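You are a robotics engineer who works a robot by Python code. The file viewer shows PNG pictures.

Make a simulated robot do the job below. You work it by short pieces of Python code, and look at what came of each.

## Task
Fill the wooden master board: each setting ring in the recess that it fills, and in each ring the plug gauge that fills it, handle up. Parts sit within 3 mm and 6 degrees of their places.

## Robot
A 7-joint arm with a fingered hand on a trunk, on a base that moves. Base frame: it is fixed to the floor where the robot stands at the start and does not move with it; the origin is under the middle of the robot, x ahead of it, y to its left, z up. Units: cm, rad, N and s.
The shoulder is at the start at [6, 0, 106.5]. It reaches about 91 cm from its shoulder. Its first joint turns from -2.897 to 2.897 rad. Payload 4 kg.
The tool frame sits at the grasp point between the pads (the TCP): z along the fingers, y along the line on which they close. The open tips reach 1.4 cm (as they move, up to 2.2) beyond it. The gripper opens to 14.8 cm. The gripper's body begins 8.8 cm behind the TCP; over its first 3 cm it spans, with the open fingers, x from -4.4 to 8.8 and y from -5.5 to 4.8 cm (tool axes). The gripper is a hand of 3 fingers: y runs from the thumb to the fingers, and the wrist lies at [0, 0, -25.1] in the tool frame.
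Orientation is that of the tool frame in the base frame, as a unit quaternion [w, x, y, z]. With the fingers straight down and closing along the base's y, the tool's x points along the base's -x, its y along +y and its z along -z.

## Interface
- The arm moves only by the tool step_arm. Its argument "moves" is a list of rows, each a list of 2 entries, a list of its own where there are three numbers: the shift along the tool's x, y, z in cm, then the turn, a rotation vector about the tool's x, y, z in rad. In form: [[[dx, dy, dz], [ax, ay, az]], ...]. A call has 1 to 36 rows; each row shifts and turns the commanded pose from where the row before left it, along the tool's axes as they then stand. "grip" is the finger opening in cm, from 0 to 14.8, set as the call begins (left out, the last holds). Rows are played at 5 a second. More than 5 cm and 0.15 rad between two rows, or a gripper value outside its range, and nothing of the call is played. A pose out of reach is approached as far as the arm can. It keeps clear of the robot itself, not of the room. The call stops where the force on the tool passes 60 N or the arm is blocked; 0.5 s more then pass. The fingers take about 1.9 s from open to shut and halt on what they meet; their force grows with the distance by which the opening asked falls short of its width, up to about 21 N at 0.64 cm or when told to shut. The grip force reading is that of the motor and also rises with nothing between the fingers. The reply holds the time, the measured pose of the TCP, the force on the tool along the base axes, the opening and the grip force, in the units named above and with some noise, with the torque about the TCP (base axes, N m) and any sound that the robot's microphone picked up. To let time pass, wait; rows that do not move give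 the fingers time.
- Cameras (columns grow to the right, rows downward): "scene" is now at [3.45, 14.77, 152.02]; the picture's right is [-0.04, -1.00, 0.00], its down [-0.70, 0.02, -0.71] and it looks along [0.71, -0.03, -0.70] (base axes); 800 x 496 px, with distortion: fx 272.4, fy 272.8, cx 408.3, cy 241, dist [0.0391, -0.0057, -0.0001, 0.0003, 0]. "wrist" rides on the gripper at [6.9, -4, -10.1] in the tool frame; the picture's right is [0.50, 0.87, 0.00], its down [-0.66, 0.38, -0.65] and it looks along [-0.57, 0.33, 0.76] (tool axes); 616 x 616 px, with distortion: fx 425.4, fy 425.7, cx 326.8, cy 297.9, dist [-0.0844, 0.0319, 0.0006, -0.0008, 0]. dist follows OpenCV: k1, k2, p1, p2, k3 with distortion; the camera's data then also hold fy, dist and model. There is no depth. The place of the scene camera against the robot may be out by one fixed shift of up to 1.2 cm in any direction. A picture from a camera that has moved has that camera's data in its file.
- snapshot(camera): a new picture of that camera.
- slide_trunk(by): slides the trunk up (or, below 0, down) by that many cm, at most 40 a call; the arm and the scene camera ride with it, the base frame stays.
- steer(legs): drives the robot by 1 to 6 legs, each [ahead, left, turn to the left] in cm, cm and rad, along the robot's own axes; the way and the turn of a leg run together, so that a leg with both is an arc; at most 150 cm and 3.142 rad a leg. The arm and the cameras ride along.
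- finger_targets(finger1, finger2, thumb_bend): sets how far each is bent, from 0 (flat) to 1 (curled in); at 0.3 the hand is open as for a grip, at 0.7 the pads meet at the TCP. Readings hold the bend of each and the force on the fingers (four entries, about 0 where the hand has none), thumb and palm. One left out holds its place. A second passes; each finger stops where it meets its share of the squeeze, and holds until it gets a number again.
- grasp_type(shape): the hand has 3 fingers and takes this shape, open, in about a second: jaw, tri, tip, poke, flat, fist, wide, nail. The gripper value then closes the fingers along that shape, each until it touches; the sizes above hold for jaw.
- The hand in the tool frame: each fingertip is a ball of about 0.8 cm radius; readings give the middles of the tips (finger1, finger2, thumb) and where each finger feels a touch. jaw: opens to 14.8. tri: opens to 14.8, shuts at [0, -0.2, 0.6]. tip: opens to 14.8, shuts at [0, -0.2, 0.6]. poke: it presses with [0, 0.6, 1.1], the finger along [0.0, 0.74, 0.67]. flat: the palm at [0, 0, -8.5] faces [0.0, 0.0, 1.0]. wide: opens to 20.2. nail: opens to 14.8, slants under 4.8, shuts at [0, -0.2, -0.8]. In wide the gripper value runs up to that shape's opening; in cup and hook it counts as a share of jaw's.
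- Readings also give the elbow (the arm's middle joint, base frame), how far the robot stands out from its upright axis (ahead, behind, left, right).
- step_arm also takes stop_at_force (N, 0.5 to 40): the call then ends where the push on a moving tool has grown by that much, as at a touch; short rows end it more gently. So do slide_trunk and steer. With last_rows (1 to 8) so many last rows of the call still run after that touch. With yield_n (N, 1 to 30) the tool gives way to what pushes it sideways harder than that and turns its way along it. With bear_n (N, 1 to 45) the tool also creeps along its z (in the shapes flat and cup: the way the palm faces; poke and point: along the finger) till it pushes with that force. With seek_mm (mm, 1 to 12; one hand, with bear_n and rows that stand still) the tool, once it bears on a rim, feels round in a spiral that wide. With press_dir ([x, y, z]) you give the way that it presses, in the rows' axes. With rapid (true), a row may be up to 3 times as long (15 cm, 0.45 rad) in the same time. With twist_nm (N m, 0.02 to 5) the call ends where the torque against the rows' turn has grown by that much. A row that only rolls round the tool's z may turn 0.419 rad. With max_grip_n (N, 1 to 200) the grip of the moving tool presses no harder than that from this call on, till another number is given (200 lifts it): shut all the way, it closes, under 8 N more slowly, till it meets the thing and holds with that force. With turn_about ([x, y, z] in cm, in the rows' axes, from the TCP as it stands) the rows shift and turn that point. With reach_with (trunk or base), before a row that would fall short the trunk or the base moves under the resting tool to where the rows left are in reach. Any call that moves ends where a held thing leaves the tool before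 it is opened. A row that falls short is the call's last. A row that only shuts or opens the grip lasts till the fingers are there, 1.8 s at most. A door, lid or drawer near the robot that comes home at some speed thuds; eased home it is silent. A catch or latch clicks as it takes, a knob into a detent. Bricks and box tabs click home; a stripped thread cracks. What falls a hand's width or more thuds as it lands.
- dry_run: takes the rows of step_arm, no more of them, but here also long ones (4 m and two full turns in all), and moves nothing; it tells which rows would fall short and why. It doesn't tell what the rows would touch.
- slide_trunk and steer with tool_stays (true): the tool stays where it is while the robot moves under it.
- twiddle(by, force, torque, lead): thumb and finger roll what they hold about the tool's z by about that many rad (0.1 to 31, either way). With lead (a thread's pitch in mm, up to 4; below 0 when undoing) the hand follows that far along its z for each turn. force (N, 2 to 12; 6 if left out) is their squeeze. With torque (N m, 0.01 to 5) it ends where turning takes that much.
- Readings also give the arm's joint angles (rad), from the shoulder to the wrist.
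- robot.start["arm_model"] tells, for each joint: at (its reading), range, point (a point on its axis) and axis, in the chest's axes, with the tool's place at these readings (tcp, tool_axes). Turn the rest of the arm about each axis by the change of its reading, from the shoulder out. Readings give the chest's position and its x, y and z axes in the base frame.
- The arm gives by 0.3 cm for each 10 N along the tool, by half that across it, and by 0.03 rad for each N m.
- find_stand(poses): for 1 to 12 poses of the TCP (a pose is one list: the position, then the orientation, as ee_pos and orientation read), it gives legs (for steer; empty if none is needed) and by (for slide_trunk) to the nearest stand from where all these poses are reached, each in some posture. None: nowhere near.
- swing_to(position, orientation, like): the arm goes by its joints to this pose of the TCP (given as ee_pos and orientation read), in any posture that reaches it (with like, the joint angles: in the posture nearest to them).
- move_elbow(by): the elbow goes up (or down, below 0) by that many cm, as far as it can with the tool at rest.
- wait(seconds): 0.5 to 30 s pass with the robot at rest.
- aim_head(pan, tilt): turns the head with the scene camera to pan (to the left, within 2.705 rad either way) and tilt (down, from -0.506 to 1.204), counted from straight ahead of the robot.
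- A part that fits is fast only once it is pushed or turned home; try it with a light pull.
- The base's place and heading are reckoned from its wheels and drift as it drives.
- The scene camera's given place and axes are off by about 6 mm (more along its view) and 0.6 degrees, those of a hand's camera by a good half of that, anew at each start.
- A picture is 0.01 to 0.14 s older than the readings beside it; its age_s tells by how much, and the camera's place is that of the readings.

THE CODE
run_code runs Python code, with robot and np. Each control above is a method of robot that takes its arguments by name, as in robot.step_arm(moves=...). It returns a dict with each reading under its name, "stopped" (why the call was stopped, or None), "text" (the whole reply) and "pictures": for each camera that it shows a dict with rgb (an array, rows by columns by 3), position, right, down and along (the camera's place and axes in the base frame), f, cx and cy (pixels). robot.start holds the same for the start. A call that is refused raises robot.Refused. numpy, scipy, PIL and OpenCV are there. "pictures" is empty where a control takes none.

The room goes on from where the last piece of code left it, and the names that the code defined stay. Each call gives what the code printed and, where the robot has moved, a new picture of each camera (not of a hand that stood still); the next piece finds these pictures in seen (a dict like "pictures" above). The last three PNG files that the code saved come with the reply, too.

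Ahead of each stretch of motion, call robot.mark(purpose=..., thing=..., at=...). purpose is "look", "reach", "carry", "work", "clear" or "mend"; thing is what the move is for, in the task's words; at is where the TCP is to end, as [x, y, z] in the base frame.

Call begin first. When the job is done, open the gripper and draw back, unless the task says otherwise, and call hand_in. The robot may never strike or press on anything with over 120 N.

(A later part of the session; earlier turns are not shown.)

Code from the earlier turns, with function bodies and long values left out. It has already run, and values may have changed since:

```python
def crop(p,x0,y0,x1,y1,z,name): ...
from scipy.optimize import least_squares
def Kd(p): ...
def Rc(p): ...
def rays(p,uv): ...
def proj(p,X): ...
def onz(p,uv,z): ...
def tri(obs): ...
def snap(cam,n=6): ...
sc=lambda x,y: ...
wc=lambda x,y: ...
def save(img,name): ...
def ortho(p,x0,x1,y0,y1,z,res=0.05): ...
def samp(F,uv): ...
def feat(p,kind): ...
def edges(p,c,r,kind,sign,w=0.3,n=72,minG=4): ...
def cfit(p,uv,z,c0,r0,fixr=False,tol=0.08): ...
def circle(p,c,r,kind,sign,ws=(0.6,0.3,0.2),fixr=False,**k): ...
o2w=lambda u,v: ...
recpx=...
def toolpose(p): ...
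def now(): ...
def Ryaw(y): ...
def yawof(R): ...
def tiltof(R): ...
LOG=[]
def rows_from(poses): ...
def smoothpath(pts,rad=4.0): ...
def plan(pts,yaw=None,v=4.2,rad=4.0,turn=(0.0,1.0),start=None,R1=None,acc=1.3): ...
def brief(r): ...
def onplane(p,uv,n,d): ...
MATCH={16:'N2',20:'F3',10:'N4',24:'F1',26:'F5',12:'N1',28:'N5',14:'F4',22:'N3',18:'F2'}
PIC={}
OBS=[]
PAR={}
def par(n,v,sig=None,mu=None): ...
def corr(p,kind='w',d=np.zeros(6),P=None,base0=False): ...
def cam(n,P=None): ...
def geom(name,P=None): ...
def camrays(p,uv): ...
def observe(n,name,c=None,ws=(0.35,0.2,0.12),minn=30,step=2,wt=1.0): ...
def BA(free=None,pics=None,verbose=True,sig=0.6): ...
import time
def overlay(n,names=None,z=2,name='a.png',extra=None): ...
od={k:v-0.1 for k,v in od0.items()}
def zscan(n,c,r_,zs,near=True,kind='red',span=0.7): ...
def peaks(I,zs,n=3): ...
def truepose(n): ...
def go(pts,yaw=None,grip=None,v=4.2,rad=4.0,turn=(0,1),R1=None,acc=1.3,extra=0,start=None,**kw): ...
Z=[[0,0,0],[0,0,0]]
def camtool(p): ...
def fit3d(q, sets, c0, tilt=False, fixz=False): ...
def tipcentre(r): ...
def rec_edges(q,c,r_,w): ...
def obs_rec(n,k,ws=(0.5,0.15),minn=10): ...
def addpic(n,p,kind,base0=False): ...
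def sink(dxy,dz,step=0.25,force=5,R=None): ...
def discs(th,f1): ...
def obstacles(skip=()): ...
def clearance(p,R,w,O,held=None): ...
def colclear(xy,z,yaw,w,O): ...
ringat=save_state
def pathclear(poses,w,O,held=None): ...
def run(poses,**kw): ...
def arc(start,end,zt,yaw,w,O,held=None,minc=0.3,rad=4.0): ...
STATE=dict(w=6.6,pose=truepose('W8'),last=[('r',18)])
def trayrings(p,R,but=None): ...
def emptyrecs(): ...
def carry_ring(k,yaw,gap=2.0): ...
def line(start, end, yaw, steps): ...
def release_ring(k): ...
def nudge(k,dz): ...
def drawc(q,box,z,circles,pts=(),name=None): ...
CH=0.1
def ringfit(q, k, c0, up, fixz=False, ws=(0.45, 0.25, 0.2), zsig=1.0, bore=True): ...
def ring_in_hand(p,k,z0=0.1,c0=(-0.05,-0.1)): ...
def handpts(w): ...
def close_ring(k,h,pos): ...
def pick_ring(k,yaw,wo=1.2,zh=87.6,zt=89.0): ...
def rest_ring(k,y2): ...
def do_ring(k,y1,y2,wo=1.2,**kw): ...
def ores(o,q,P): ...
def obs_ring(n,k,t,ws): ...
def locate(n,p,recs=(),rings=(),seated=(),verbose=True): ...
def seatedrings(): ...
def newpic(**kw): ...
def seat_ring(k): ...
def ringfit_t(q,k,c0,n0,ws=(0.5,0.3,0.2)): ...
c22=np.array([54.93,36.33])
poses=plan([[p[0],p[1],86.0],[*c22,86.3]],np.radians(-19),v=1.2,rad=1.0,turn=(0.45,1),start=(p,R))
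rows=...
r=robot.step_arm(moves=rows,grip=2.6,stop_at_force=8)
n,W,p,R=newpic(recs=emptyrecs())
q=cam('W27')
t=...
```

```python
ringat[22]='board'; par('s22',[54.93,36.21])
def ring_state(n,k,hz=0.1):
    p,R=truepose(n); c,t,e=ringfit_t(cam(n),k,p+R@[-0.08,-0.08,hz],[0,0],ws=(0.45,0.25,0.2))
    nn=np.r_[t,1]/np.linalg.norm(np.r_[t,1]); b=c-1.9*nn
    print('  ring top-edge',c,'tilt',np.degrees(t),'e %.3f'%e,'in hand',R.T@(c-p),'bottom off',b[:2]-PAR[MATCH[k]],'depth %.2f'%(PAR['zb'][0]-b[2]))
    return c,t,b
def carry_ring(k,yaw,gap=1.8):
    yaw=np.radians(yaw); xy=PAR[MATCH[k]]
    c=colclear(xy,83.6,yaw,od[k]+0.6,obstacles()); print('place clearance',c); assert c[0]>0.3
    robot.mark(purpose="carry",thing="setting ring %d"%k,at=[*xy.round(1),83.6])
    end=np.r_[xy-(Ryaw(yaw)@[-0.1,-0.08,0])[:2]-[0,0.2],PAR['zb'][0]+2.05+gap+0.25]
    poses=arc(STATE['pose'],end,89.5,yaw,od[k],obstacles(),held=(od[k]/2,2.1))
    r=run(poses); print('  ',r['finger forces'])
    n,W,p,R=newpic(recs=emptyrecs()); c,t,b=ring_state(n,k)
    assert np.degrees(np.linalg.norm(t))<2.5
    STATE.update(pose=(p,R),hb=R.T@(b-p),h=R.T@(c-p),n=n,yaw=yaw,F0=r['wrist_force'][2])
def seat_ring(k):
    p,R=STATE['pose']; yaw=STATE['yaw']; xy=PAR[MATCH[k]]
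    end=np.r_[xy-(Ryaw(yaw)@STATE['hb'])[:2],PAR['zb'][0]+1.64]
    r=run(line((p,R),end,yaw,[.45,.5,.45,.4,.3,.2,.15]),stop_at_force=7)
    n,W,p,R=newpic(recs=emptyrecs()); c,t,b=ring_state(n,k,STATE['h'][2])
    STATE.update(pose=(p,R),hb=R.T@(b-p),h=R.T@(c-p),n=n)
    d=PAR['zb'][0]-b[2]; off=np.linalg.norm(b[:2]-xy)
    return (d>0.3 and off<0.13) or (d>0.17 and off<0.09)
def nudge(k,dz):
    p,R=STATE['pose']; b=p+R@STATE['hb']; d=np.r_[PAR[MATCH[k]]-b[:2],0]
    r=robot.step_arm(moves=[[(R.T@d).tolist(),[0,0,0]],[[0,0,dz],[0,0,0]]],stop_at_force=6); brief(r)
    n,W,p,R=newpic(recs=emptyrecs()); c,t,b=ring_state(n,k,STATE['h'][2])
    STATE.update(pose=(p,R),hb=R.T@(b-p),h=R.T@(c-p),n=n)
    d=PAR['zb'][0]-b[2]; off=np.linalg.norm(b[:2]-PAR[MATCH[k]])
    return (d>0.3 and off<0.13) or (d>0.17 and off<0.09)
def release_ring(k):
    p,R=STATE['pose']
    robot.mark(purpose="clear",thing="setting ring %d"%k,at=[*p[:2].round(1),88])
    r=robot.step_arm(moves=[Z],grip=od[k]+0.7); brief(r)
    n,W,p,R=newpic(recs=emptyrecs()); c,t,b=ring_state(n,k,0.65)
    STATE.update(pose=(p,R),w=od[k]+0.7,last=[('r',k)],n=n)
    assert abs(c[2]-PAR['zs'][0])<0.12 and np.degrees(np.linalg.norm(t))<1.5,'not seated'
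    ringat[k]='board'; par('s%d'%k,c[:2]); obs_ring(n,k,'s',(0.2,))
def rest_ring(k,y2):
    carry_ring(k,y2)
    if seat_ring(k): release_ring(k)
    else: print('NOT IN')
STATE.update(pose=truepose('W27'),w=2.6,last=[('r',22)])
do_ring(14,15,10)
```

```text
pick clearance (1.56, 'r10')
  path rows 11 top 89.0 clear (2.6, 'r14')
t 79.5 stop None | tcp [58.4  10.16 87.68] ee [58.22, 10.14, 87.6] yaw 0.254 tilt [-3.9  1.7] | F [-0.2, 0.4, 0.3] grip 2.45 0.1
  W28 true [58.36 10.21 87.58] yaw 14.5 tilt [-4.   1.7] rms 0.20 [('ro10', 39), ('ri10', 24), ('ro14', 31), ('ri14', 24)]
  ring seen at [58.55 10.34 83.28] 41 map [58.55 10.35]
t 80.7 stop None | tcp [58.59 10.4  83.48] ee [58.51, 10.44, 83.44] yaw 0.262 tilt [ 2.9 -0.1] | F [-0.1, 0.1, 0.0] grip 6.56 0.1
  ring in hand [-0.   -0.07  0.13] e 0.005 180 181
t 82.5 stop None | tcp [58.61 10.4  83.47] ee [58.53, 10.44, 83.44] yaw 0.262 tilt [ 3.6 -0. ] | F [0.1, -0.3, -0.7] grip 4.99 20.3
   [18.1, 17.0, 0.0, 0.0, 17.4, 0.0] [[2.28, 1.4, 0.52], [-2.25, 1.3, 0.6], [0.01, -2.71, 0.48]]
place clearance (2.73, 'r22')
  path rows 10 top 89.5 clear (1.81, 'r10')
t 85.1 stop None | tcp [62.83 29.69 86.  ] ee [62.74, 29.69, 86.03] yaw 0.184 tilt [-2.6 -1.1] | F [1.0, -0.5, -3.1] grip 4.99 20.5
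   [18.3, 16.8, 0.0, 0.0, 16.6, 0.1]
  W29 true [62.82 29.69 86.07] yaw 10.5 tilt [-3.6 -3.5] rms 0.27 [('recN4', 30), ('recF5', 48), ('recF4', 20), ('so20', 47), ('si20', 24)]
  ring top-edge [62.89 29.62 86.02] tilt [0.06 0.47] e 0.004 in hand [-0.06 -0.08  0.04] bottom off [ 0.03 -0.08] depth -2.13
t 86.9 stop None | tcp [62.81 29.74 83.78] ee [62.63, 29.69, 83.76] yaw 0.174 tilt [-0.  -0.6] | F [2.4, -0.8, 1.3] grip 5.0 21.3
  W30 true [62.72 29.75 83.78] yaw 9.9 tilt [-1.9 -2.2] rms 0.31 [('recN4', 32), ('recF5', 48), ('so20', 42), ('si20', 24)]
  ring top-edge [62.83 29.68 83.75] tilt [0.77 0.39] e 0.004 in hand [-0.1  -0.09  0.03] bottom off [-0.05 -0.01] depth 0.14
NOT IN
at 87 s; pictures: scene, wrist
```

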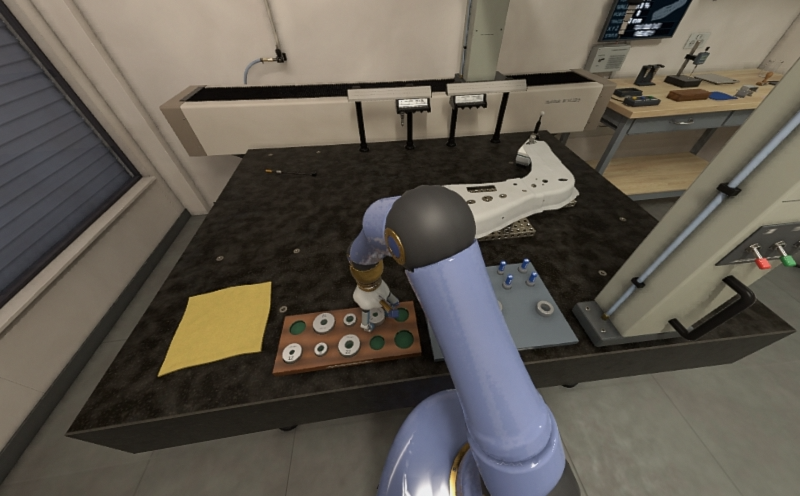

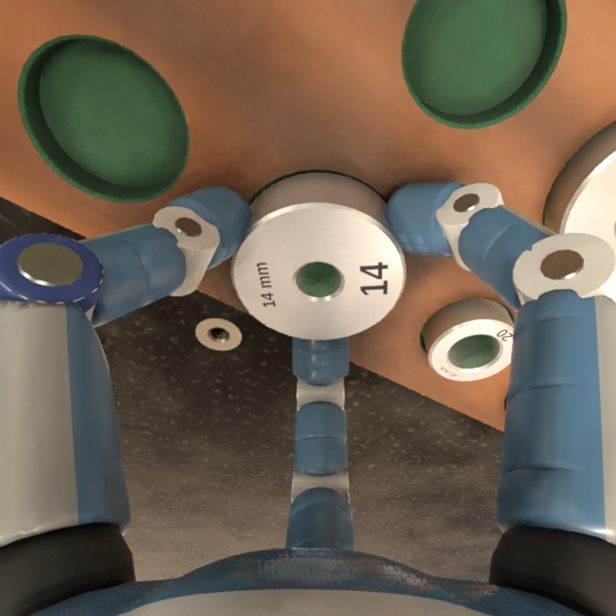

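```python
print(LOG[-1][0]['touch'],LOG[-1][0]['wrist_torque'],LOG[-2][0]['touch'],LOG[-2][0]['wrist_torque'])
def nudge2(k,dxy,dz):
    p,R=STATE['pose']
    r=robot.step_arm(moves=[[(R.T@np.r_[dxy,0]).tolist(),[0,0,0]],[[0,0,dz],[0,0,0]]],stop_at_force=6); brief(r); print(r['touch'],r['wrist_torque'])
    n,W,p,R=newpic(recs=emptyrecs()); c,t,b=ring_state(n,k,STATE['h'][2])
    STATE.update(pose=(p,R),hb=R.T@(b-p),h=R.T@(c-p),n=n)
    d=PAR['zb'][0]-b[2]; off=np.linalg.norm(b[:2]-PAR[MATCH[k]])
    return (d>0.26 and off<0.13)
if nudge2(14,[0.1,0.0],0.12): release_ring(14)
```

```text
[[2.15, 1.23, 0.49], [-2.21, 1.33, 0.49], [0.0, -2.68, 0.51]] [-0.04, 0.12, 0.05] [[2.3, 1.31, 0.47], [-2.19, 1.32, 0.52], [0.01, -2.64, 0.46]] [0.02, -0.01, -0.03]
t 87.4 stop None | tcp [62.78 29.88 83.67] ee [62.62, 29.84, 83.63] yaw 0.174 tilt [-1.4 -0.7] | F [1.6, -0.4, 0.9] grip 5.0 20.8
[[2.33, 1.42, 0.49], [-2.17, 1.26, 0.63], [0.04, -2.69, 0.47]] [0.04, 0.02, 0.02]
  W31 true [62.75 29.78 83.65] yaw 9.9 tilt [-3.4 -2.8] rms 0.28 [('recN4', 32), ('recF5', 48), ('so20', 40), ('si20', 24)]
  ring top-edge [62.84 29.7  83.61] tilt [0.25 0.29] e 0.004 in hand [-0.08 -0.09  0.04] bottom off [-0.02  0.01] depth 0.29
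t 89.6 stop None | tcp [62.8  29.9  83.67] ee [62.64, 29.86, 83.63] yaw 0.174 tilt [-0.3 -0.1] | F [1.9, 0.1, 3.6] grip 5.86 0.1
  W32 true [62.76 29.78 83.67] yaw 9.9 tilt [-1.8 -1.8] rms 0.26 [('recN4', 32), ('recF5', 44), ('so20', 48), ('si20', 24)]
  ring top-edge [62.87 29.68 83.  ] tilt [0.03 0.  ] e 0.005 in hand [-0.09 -0.12  0.67] bottom off [ 0.01 -0.01] depth 0.90
at 90 s; pictures: scene, wrist
```

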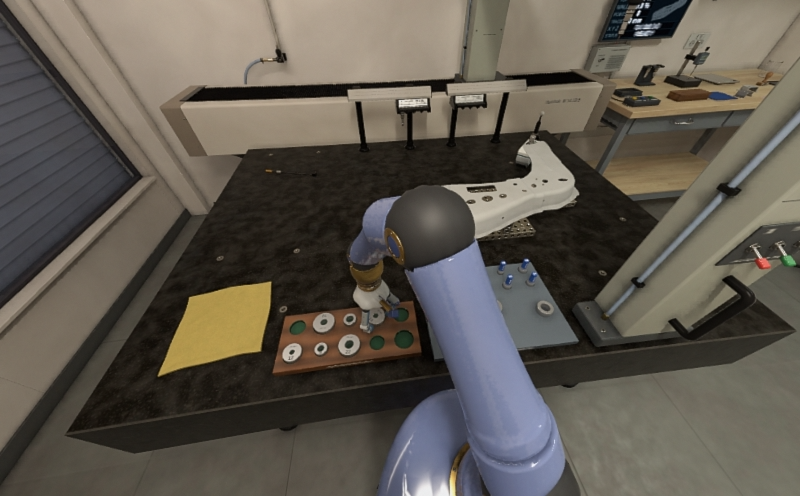

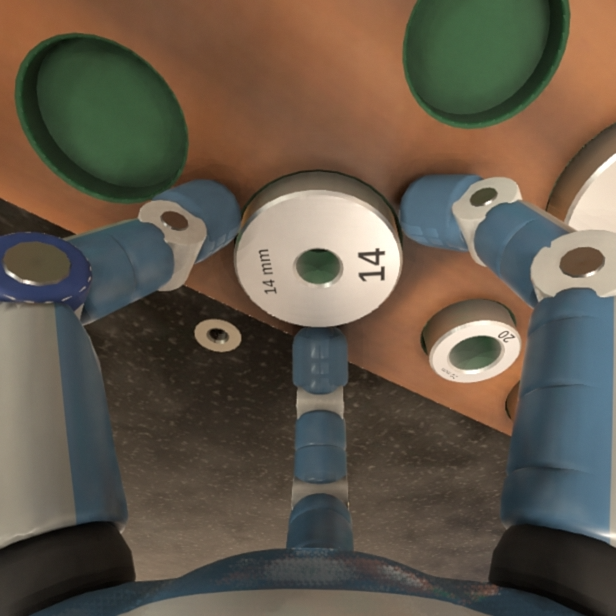

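```python
for n in ('W3','W4','W9','W14','W19','W2'):
    for o in OBS:
        if o['n']==n and o['name'][0] in('ro','ri'): o['mix']=True
SD=BA(verbose=False); print(PAR['wR']*1000,PAR['wT'],PAR['zr'],PAR['zb'],PAR['zs'],PAR['cl'])
for k in recpx: print(k,PAR[k],end='; ')
STATE['pose']=truepose('W32')
def close_ring(k,h,pos):
    want=0.37 if od[k]<4.3 else 0.3
    dz=h[2]-want if abs(h[2]-want)>0.11 else 0
    r=robot.step_arm(moves=[[[0,0,float(dz)],[0,0,0]],Z,Z] if dz else [Z,Z],grip=max(0,od[k]-1.4)); brief(r); print('  ',r['finger forces'],r.get('touch'))
    assert abs(r['grip_width']-(od[k]-0.3))<0.35 and r['grasp_force']>8
    ringat[k]='hand'; STATE.update(w=od[k],pose=(pos-[0,0,dz],now()[1]),last=[])
def pick_ring(k,yaw,wo=1.2,zh=87.6,zt=89.0):
    yaw=np.radians(yaw); xy=PAR['r%d'%k]
    c=colclear(xy,83.6,yaw,od[k]+wo-0.1,obstacles([('r',k)])); print('pick clearance',c); assert c[0]>0.3
    robot.mark(purpose="reach",thing="setting ring %d"%k,at=[*xy.round(1),83.6])
    poses=arc(STATE['pose'],np.r_[xy+[0.15,0.1],zh],zt,yaw,STATE['w'],obstacles(STATE['last']))
    run(poses)
    n,W,p,R=newpic(rings=trayrings(*now()))
    f=ringfit(cam(n),k,np.r_[xy,PAR['zr']],1,fixz=True)
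    print('  ring seen at',f,'map',xy)
    assert f[2]>60 and np.linalg.norm(f[0][:2]-xy)<0.3
    STATE.update(pose=(p,R),last=[])
    tgt=np.r_[f[0][:2]-(Ryaw(yaw)@[-0.05,-0.08,0])[:2],PAR['zr'][0]+(0.38 if od[k]<4.3 else 0.33)]
    run(plan([tgt],yaw,v=2.0,start=(p,R)),grip=od[k]+wo)
    W=snap('wrist',2); h=ring_in_hand(W,k,z0=0.3)
    assert -0.2<h[2]<0.7 and np.hypot(*h[:2])<0.5, h
    close_ring(k,h,tgt)
def seat_ring(k):
    p,R=STATE['pose']; yaw=STATE['yaw']; xy=PAR[MATCH[k]]
    end=np.r_[xy-(Ryaw(yaw)@STATE['hb'])[:2]+[0.03,0],PAR['zb'][0]+1.6]
    r=run(line((p,R),end,yaw,[.45,.5,.45,.4,.3,.2,.15]),stop_at_force=7)
    n,W,p,R=newpic(recs=emptyrecs()); c,t,b=ring_state(n,k,STATE['h'][2])
    STATE.update(pose=(p,R),hb=R.T@(b-p),h=R.T@(c-p),n=n)
    d=PAR['zb'][0]-b[2]; off=np.linalg.norm(b[:2]-xy)
    return (d>0.26 and off<0.13)
do_ring(10,22,18)
```

```text
[-5.31 -1.35  3.49] [0.12 0.13 0.02] [83.3] [82.] [83.] [0.19]
F1 [60.99 51.21]; F2 [61.62 44.04]; F3 [62.25 36.87]; F4 [62.89 29.7 ]; F5 [63.53 22.53]; N1 [53.61 50.56]; N2 [54.25 43.39]; N3 [54.89 36.22]; N4 [55.53 29.05]; N5 [56.13 21.87]; pick clearance (1.61, 'p22')
  path rows 9 top 89.0 clear (1.92, 'p22')
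t 91.8 stop None | tcp [65.55 11.13 87.39] ee [65.47, 10.94, 87.45] yaw 0.381 tilt [4.3 5.7] | F [0.8, 0.4, 0.1] grip 5.91 0.0
  W33 true [65.56 11.07 87.26] yaw 21.9 tilt [4.6 5.7] rms 0.51 [('ro10', 36), ('ri10', 24)]
  ring seen at (array([65.4 , 11.08, 83.3 ]), 0.009747140166133095, 167, 181) map [65.41 11.01]
t 92.8 stop None | tcp [65.29 11.11 83.59] ee [65.2, 11.1, 83.65] yaw 0.390 tilt [-6.4 -2.4] | F [0.7, -0.1, 0.2] grip 4.98 0.0
  ring in hand [-0.03 -0.01  0.34] e 0.007 178 181
t 94.0 stop None | tcp [65.28 11.11 83.59] ee [65.19, 11.09, 83.64] yaw 0.390 tilt [-5.7 -2.5] | F [-0.7, 0.3, 0.0] grip 3.64 14.6
   [13.2, 11.6, 0.0, 0.1, 12.7, 0.0] [[1.63, 0.89, 0.4], [-1.64, 0.87, 0.59], [0.11, -1.85, 0.46]]
place clearance (1.73, 'r22')
  path rows 10 top 89.5 clear (1.91, 'p22')
t 96.5 stop None | tcp [55.4  28.77 86.17] ee [55.17, 28.81, 86.0] yaw 0.317 tilt [5.3 0.9] | F [-0.1, -0.4, -1.1] grip 3.58 21.5
   [18.3, 16.1, 0.0, 0.0, 18.4, 0.0]
  W34 true [55.42 28.8  86.06] yaw 18.1 tilt [4.7 0.9] rms 0.25 [('recN4', 19), ('recF1', 30), ('recF5', 27), ('recN5', 37), ('so14', 38), ('si14', 24), ('so22', 33), ('si22', 24), ('so18', 48), ('si18', 22)]
  ring top-edge [55.53 28.75 85.71] tilt [-0.27 -1.11] e 0.006 in hand [-0.08 -0.08  0.36] bottom off [ 0.01 -0.27] depth -1.81
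t 98.2 stop None | tcp [55.54 29.09 83.73] ee [55.26, 29.03, 83.67] yaw 0.307 tilt [3.6 1.9] | F [-0.1, 0.4, -1.1] grip 3.62 21.1
  W35 true [55.49 29.11 83.69] yaw 17.6 tilt [4.2 0.7] rms 0.29 [('recF1', 21), ('recF5', 9), ('recN5', 37), ('so14', 47), ('si14', 24), ('so22', 33), ('si22', 24), ('so18', 45), ('si18', 24)]
  ring top-edge [55.57 29.02 83.35] tilt [-0.31 -1.15] e 0.005 in hand [-0.05 -0.11  0.34] bottom off [0.05 0.01] depth 0.55
t 99.2 stop None | tcp [55.55 29.1  83.7 ] ee [55.27, 29.05, 83.64] yaw 0.307 tilt [3.8 2.1] | F [-0.4, -0.5, 1.2] grip 4.28 0.0
  W36 true [55.49 29.13 83.65] yaw 17.6 tilt [4.5 1. ] rms 0.28 [('recF1', 23), ('recF5', 8), ('recN5', 37), ('so14', 48), ('si14', 24), ('so22', 36), ('si22', 24), ('so18', 45), ('si18', 24)]
  ring top-edge [55.55 29.03 83.  ] tilt [-0.37  0.17] e 0.005 in hand [-0.03 -0.11  0.65] bottom off [ 0.04 -0.02] depth 0.91
at 99 s; pictures: scene, wrist
```

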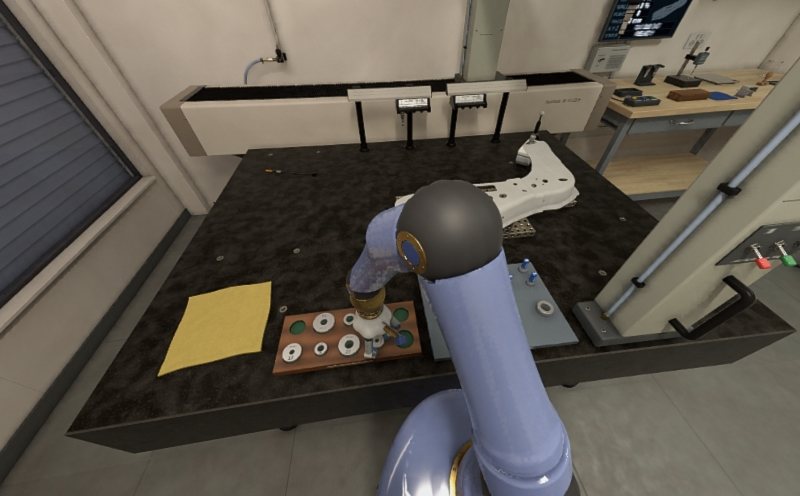

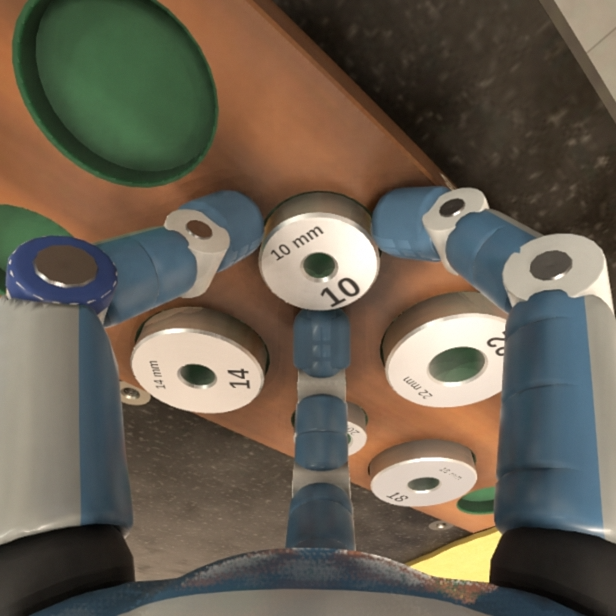

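```python
print('plate',onz(cam('S1'),[(575,307),(594,344)],82).tolist(),'column foot',onz(cam('S1'),[(596,301),(622,335)],82).tolist())
def close_ring(k,h,pos):
    want=0.29
    dz=h[2]-want if abs(h[2]-want)>0.11 else 0
    r=robot.step_arm(moves=[[[0,0,float(dz)],[0,0,0]],Z,Z] if dz else [Z,Z],grip=max(0,od[k]-1.4)); brief(r); print('  ',r['finger forces'],r.get('touch'))
    assert abs(r['grip_width']-(od[k]-0.3))<0.35 and r['grasp_force']>8
    ringat[k]='hand'; STATE.update(w=od[k],pose=(pos-[0,0,dz],now()[1]),last=[])
do_ring(26,10,8)
```

```text
plate [[63.74395373674114, -28.134039248987424, 82.0], [52.75831185135056, -27.60486026228102, 82.0]] column foot [[65.5175450810612, -35.128679249211416, 82.0], [54.957175502159956, -36.15130507765062, 82.0]]
pick clearance (4.53, 'p26')
  path rows 16 top 89.0 clear (1.71, 'r22')
t 102.9 stop None | tcp [ 63.68 -18.75  87.7 ] ee [63.58, -19.06, 87.62] yaw 0.180 tilt [-8.9  1.1] | F [1.6, -0.5, -0.6] grip 4.38 0.1
  W37 true [ 63.65 -18.95  87.71] yaw 10.3 tilt [-8.9  0.6] rms 0.31 [('ro26', 44), ('ri26', 24)]
  ring seen at (array([ 63.34, -18.94,  83.3 ]), 0.006473198330379848, 175, 181) map [ 63.34 -18.94]
t 104.0 stop None | tcp [ 63.41 -18.8   83.6 ] ee [63.15, -18.76, 83.6] yaw 0.170 tilt [ 1.2 -0.9] | F [1.1, 0.5, 0.1] grip 5.52 0.1
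  ring in hand [-0.   -0.08  0.38] e 0.005 178 181
t 105.4 stop None | tcp [ 63.42 -18.79  83.57] ee [63.16, -18.75, 83.57] yaw 0.171 tilt [ 1.5 -1.3] | F [-0.3, 0.1, -0.8] grip 4.07 21.5
   [17.8, 16.2, 0.0, 0.0, 17.6, 0.1] [[1.83, 1.14, 0.49], [-1.92, 0.95, 0.53], [0.18, -2.22, 0.45]]
place clearance (2.38, 'r14')
  path rows 15 top 89.5 clear (2.67, 'r14')
t 108.7 stop None | tcp [63.36 22.5  86.05] ee [63.33, 22.51, 85.96] yaw 0.140 tilt [ 4.  -3.8] | F [0.0, -0.3, -1.6] grip 4.09 21.1
   [17.3, 17.5, 0.0, 0.0, 19.3, 0.0]
  W38 true [63.47 22.56 86.01] yaw 8.0 tilt [ 4.9 -5.9] rms 0.25 [('recF5', 29), ('recN5', 27), ('so14', 26), ('si14', 24)]
  ring top-edge [63.54 22.52 85.77] tilt [-0.31 -0.51] e 0.004 in hand [-0.06 -0.05  0.24] bottom off [0.02 0.01] depth -1.87
t 110.4 stop None | tcp [63.5  22.46 83.69] ee [63.32, 22.44, 83.53] yaw 0.139 tilt [-3.7  4.5] | F [-0.8, -0.2, 3.4] grip 4.16 20.7
  W39 true [63.42 22.52 83.67] yaw 7.9 tilt [-2.6  4.4] rms 0.19 [('recN5', 29), ('so14', 29), ('si14', 24)]
  ring top-edge [63.52 22.47 83.42] tilt [-0.09 -0.77] e 0.005 in hand [-0.1  -0.06  0.25] bottom off [-0.   -0.03] depth 0.48
t 112.0 stop None | tcp [63.51 22.49 83.72] ee [63.32, 22.46, 83.56] yaw 0.139 tilt [-4.3  4.8] | F [1.0, 0.3, 1.5] grip 5.04 0.1
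  W40 true [63.43 22.54 83.68] yaw 7.9 tilt [-3.3  4.5] rms 0.21 [('recN5', 29), ('so14', 33), ('si14', 24)]
  ring top-edge [63.55 22.47 83.01] tilt [-0.5   0.29] e 0.005 in hand [-0.11 -0.09  0.67] bottom off [ 0.04 -0.07] depth 0.89
at 112 s; pictures: scene, wrist
```

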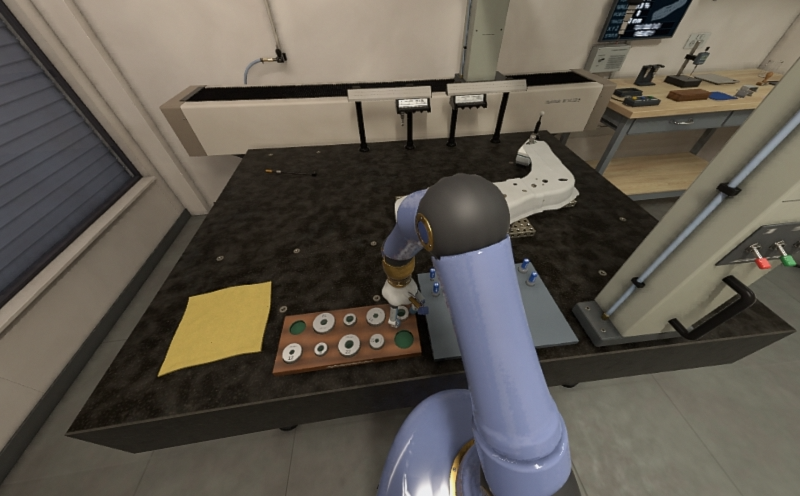

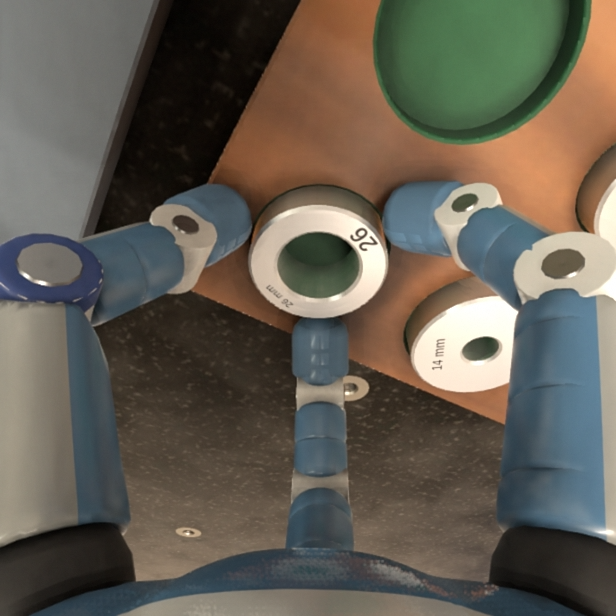

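```python
def seat_ring(k):
    p,R=STATE['pose']; yaw=STATE['yaw']; xy=PAR[MATCH[k]]
    end=np.r_[xy-(Ryaw(yaw)@STATE['hb'])[:2]+[0.03,0],PAR['zb'][0]+1.68]
    r=run(line((p,R),end,yaw,[.45,.5,.45,.4,.3,.2,.15]),stop_at_force=7)
    n,W,p,R=newpic(recs=emptyrecs()); c,t,b=ring_state(n,k,STATE['h'][2])
    STATE.update(pose=(p,R),hb=R.T@(b-p),h=R.T@(c-p),n=n)
    d=PAR['zb'][0]-b[2]; off=np.linalg.norm(b[:2]-xy)
    return (d>0.26 and off<0.13)
do_ring(28,18,18)
```

```text
pick clearance (3.14, 'p12')
  path rows 11 top 89.0 clear (2.33, 'r14')
t 114.6 stop None | tcp [64.59 -4.15 87.53] ee [64.61, -4.22, 87.51] yaw 0.314 tilt [-4.3  0. ] | F [-0.3, 0.1, -0.5] grip 4.97 0.1
  W41 true [64.61 -4.38 87.65] yaw 18.0 tilt [-5.5 -0.2] rms 0.26 [('ro24', 42), ('ri24', 23), ('ro28', 48), ('ri28', 24)]
  ring seen at (array([64.38, -4.35, 83.3 ]), 0.006240877680202317, 170, 181) map [64.38 -4.34]
t 115.8 stop None | tcp [64.44 -4.08 83.52] ee [63.99, -4.3, 83.53] yaw 0.314 tilt [ 4.9 -1.3] | F [-0.5, -0.2, 0.5] grip 5.99 0.0
  ring in hand [-0.13 -0.12  0.19] e 0.005 177 181
t 117.7 stop None | tcp [64.38 -4.17 83.63] ee [64.13, -4.24, 83.51] yaw 0.316 tilt [ 5.1 -1.5] | F [-0.2, -0.4, 0.2] grip 4.75 20.6
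   [18.8, 16.0, 0.1, 0.0, 18.7, 0.1] [[2.15, 1.2, 0.44], [-2.15, 1.26, 0.52], [0.03, -2.52, 0.49]]
place clearance (2.11, 'r26')
  path rows 11 top 89.5 clear (3.03, 'r26')
t 120.3 stop None | tcp [55.97 21.88 86.1 ] ee [55.87, 21.8, 86.02] yaw 0.314 tilt [-1.3  1.5] | F [-0.4, 0.0, -1.4] grip 4.76 21.1
   [18.4, 15.1, 0.0, 0.0, 19.0, 0.0]
  W42 true [56.07 21.85 86.01] yaw 18.0 tilt [-1.3  1.1] rms 0.25 [('recN5', 28), ('so20', 47), ('si20', 24), ('so10', 47), ('si10', 24), ('so26', 46), ('si26', 24), ('so14', 32), ('so18', 27), ('si18', 23)]
  ring top-edge [56.14 21.83 85.94] tilt [-0.17 -0.61] e 0.005 in hand [-0.06 -0.04  0.07] bottom off [ 0.01 -0.02] depth -2.04
t 122.0 stop None | tcp [55.99 21.84 83.81] ee [56.05, 21.81, 83.72] yaw 0.314 tilt [0.2 1.5] | F [0.0, 3.3, 0.4] grip 4.67 21.1
  W43 true [56.11 21.87 83.86] yaw 18.0 tilt [-0.3  2.5] rms 0.23 [('so20', 47), ('si20', 24), ('so10', 47), ('si10', 24), ('so26', 48), ('si26', 24), ('so14', 33)]
  ring top-edge [56.17 21.81 83.79] tilt [-0.09 -0.74] e 0.005 in hand [-0.04 -0.08  0.07] bottom off [ 0.04 -0.04] depth 0.11
NOT IN
at 122 s; pictures: scene, wrist
```

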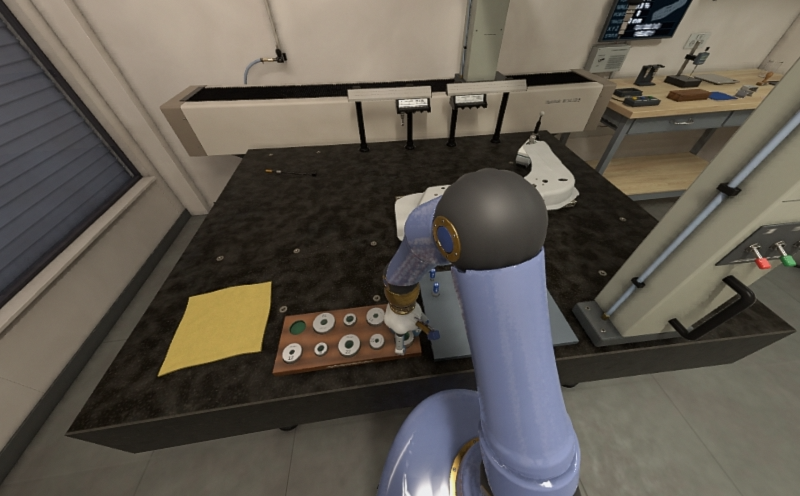

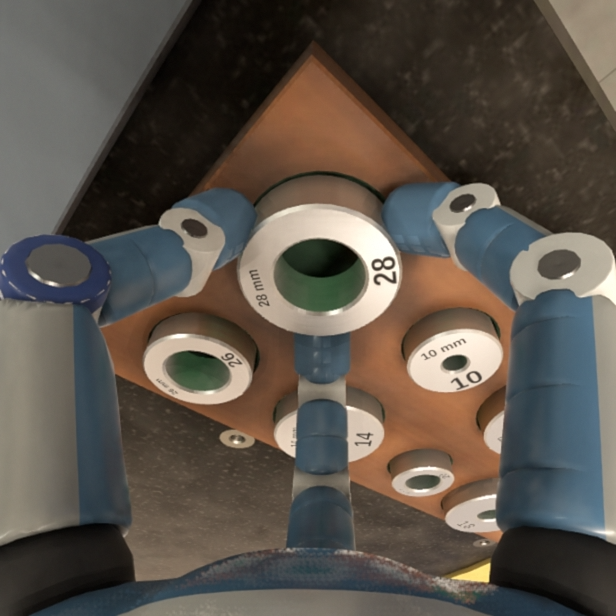

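```python
if nudge2(28,[-0.02,0.08],0.17): release_ring(28)
```

```text
t 122.9 stop None | tcp [56.09 21.9  83.71] ee [55.88, 21.98, 83.63] yaw 0.314 tilt [-0.2  1.1] | F [0.9, -0.6, -0.1] grip 4.67 20.3
[[2.28, 1.23, 0.57], [-1.99, 1.19, 0.45], [-0.01, -2.46, 0.51]] [-0.01, 0.05, -0.01]
  W44 true [56.05 21.88 83.64] yaw 17.9 tilt [-1.1  1.8] rms 0.24 [('so20', 31), ('si20', 18), ('so10', 47), ('si10', 24), ('so26', 48), ('si26', 24), ('so14', 33), ('si14', 7)]
  ring top-edge [56.12 21.82 83.55] tilt [-0.17 -1.04] e 0.005 in hand [-0.05 -0.08  0.09] bottom off [-0.   -0.02] depth 0.36
t 124.8 stop None | tcp [56.08 21.91 83.71] ee [55.88, 21.99, 83.64] yaw 0.314 tilt [-1.2  1.5] | F [-0.1, -0.2, 3.4] grip 5.61 0.1
  W45 true [56.05 21.89 83.64] yaw 18.0 tilt [-0.9  3.4] rms 0.23 [('so20', 48), ('si20', 23), ('so10', 47), ('si10', 24), ('so26', 48), ('si26', 24), ('so14', 35)]
  ring top-edge [56.14 21.85 82.95] tilt [-0.46 -0.13] e 0.006 in hand [-0.07 -0.07  0.69] bottom off [ 0.02 -0.01] depth 0.95
at 125 s; pictures: scene, wrist
```

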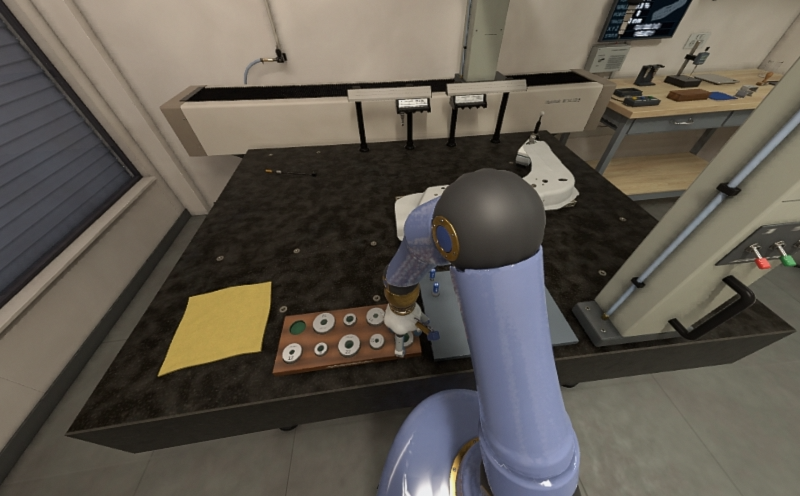

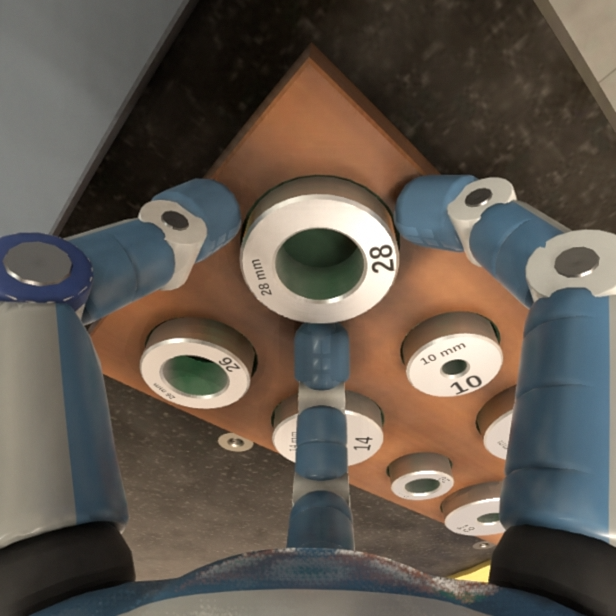

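```python
SD=BA(verbose=False); STATE['pose']=truepose('W45'); print(PAR['wR']*1000,PAR['wT'],PAR['zr'],PAR['zb'],PAR['zs'],PAR['cl'])
crop(PIC['W41']['p'],0,0,616,616,2,'a.png'); crop(PIC['W37']['p'],0,0,616,616,2,'b.png'); crop(PIC['W33']['p'],0,0,616,616,2,'c.png')
```

```text
[-5.06 -1.45  3.71] [0.13 0.13 0.03] [83.3] [82.01] [83.01] [0.19]
at 125 s; pictures: a.png, b.png, c.png
```

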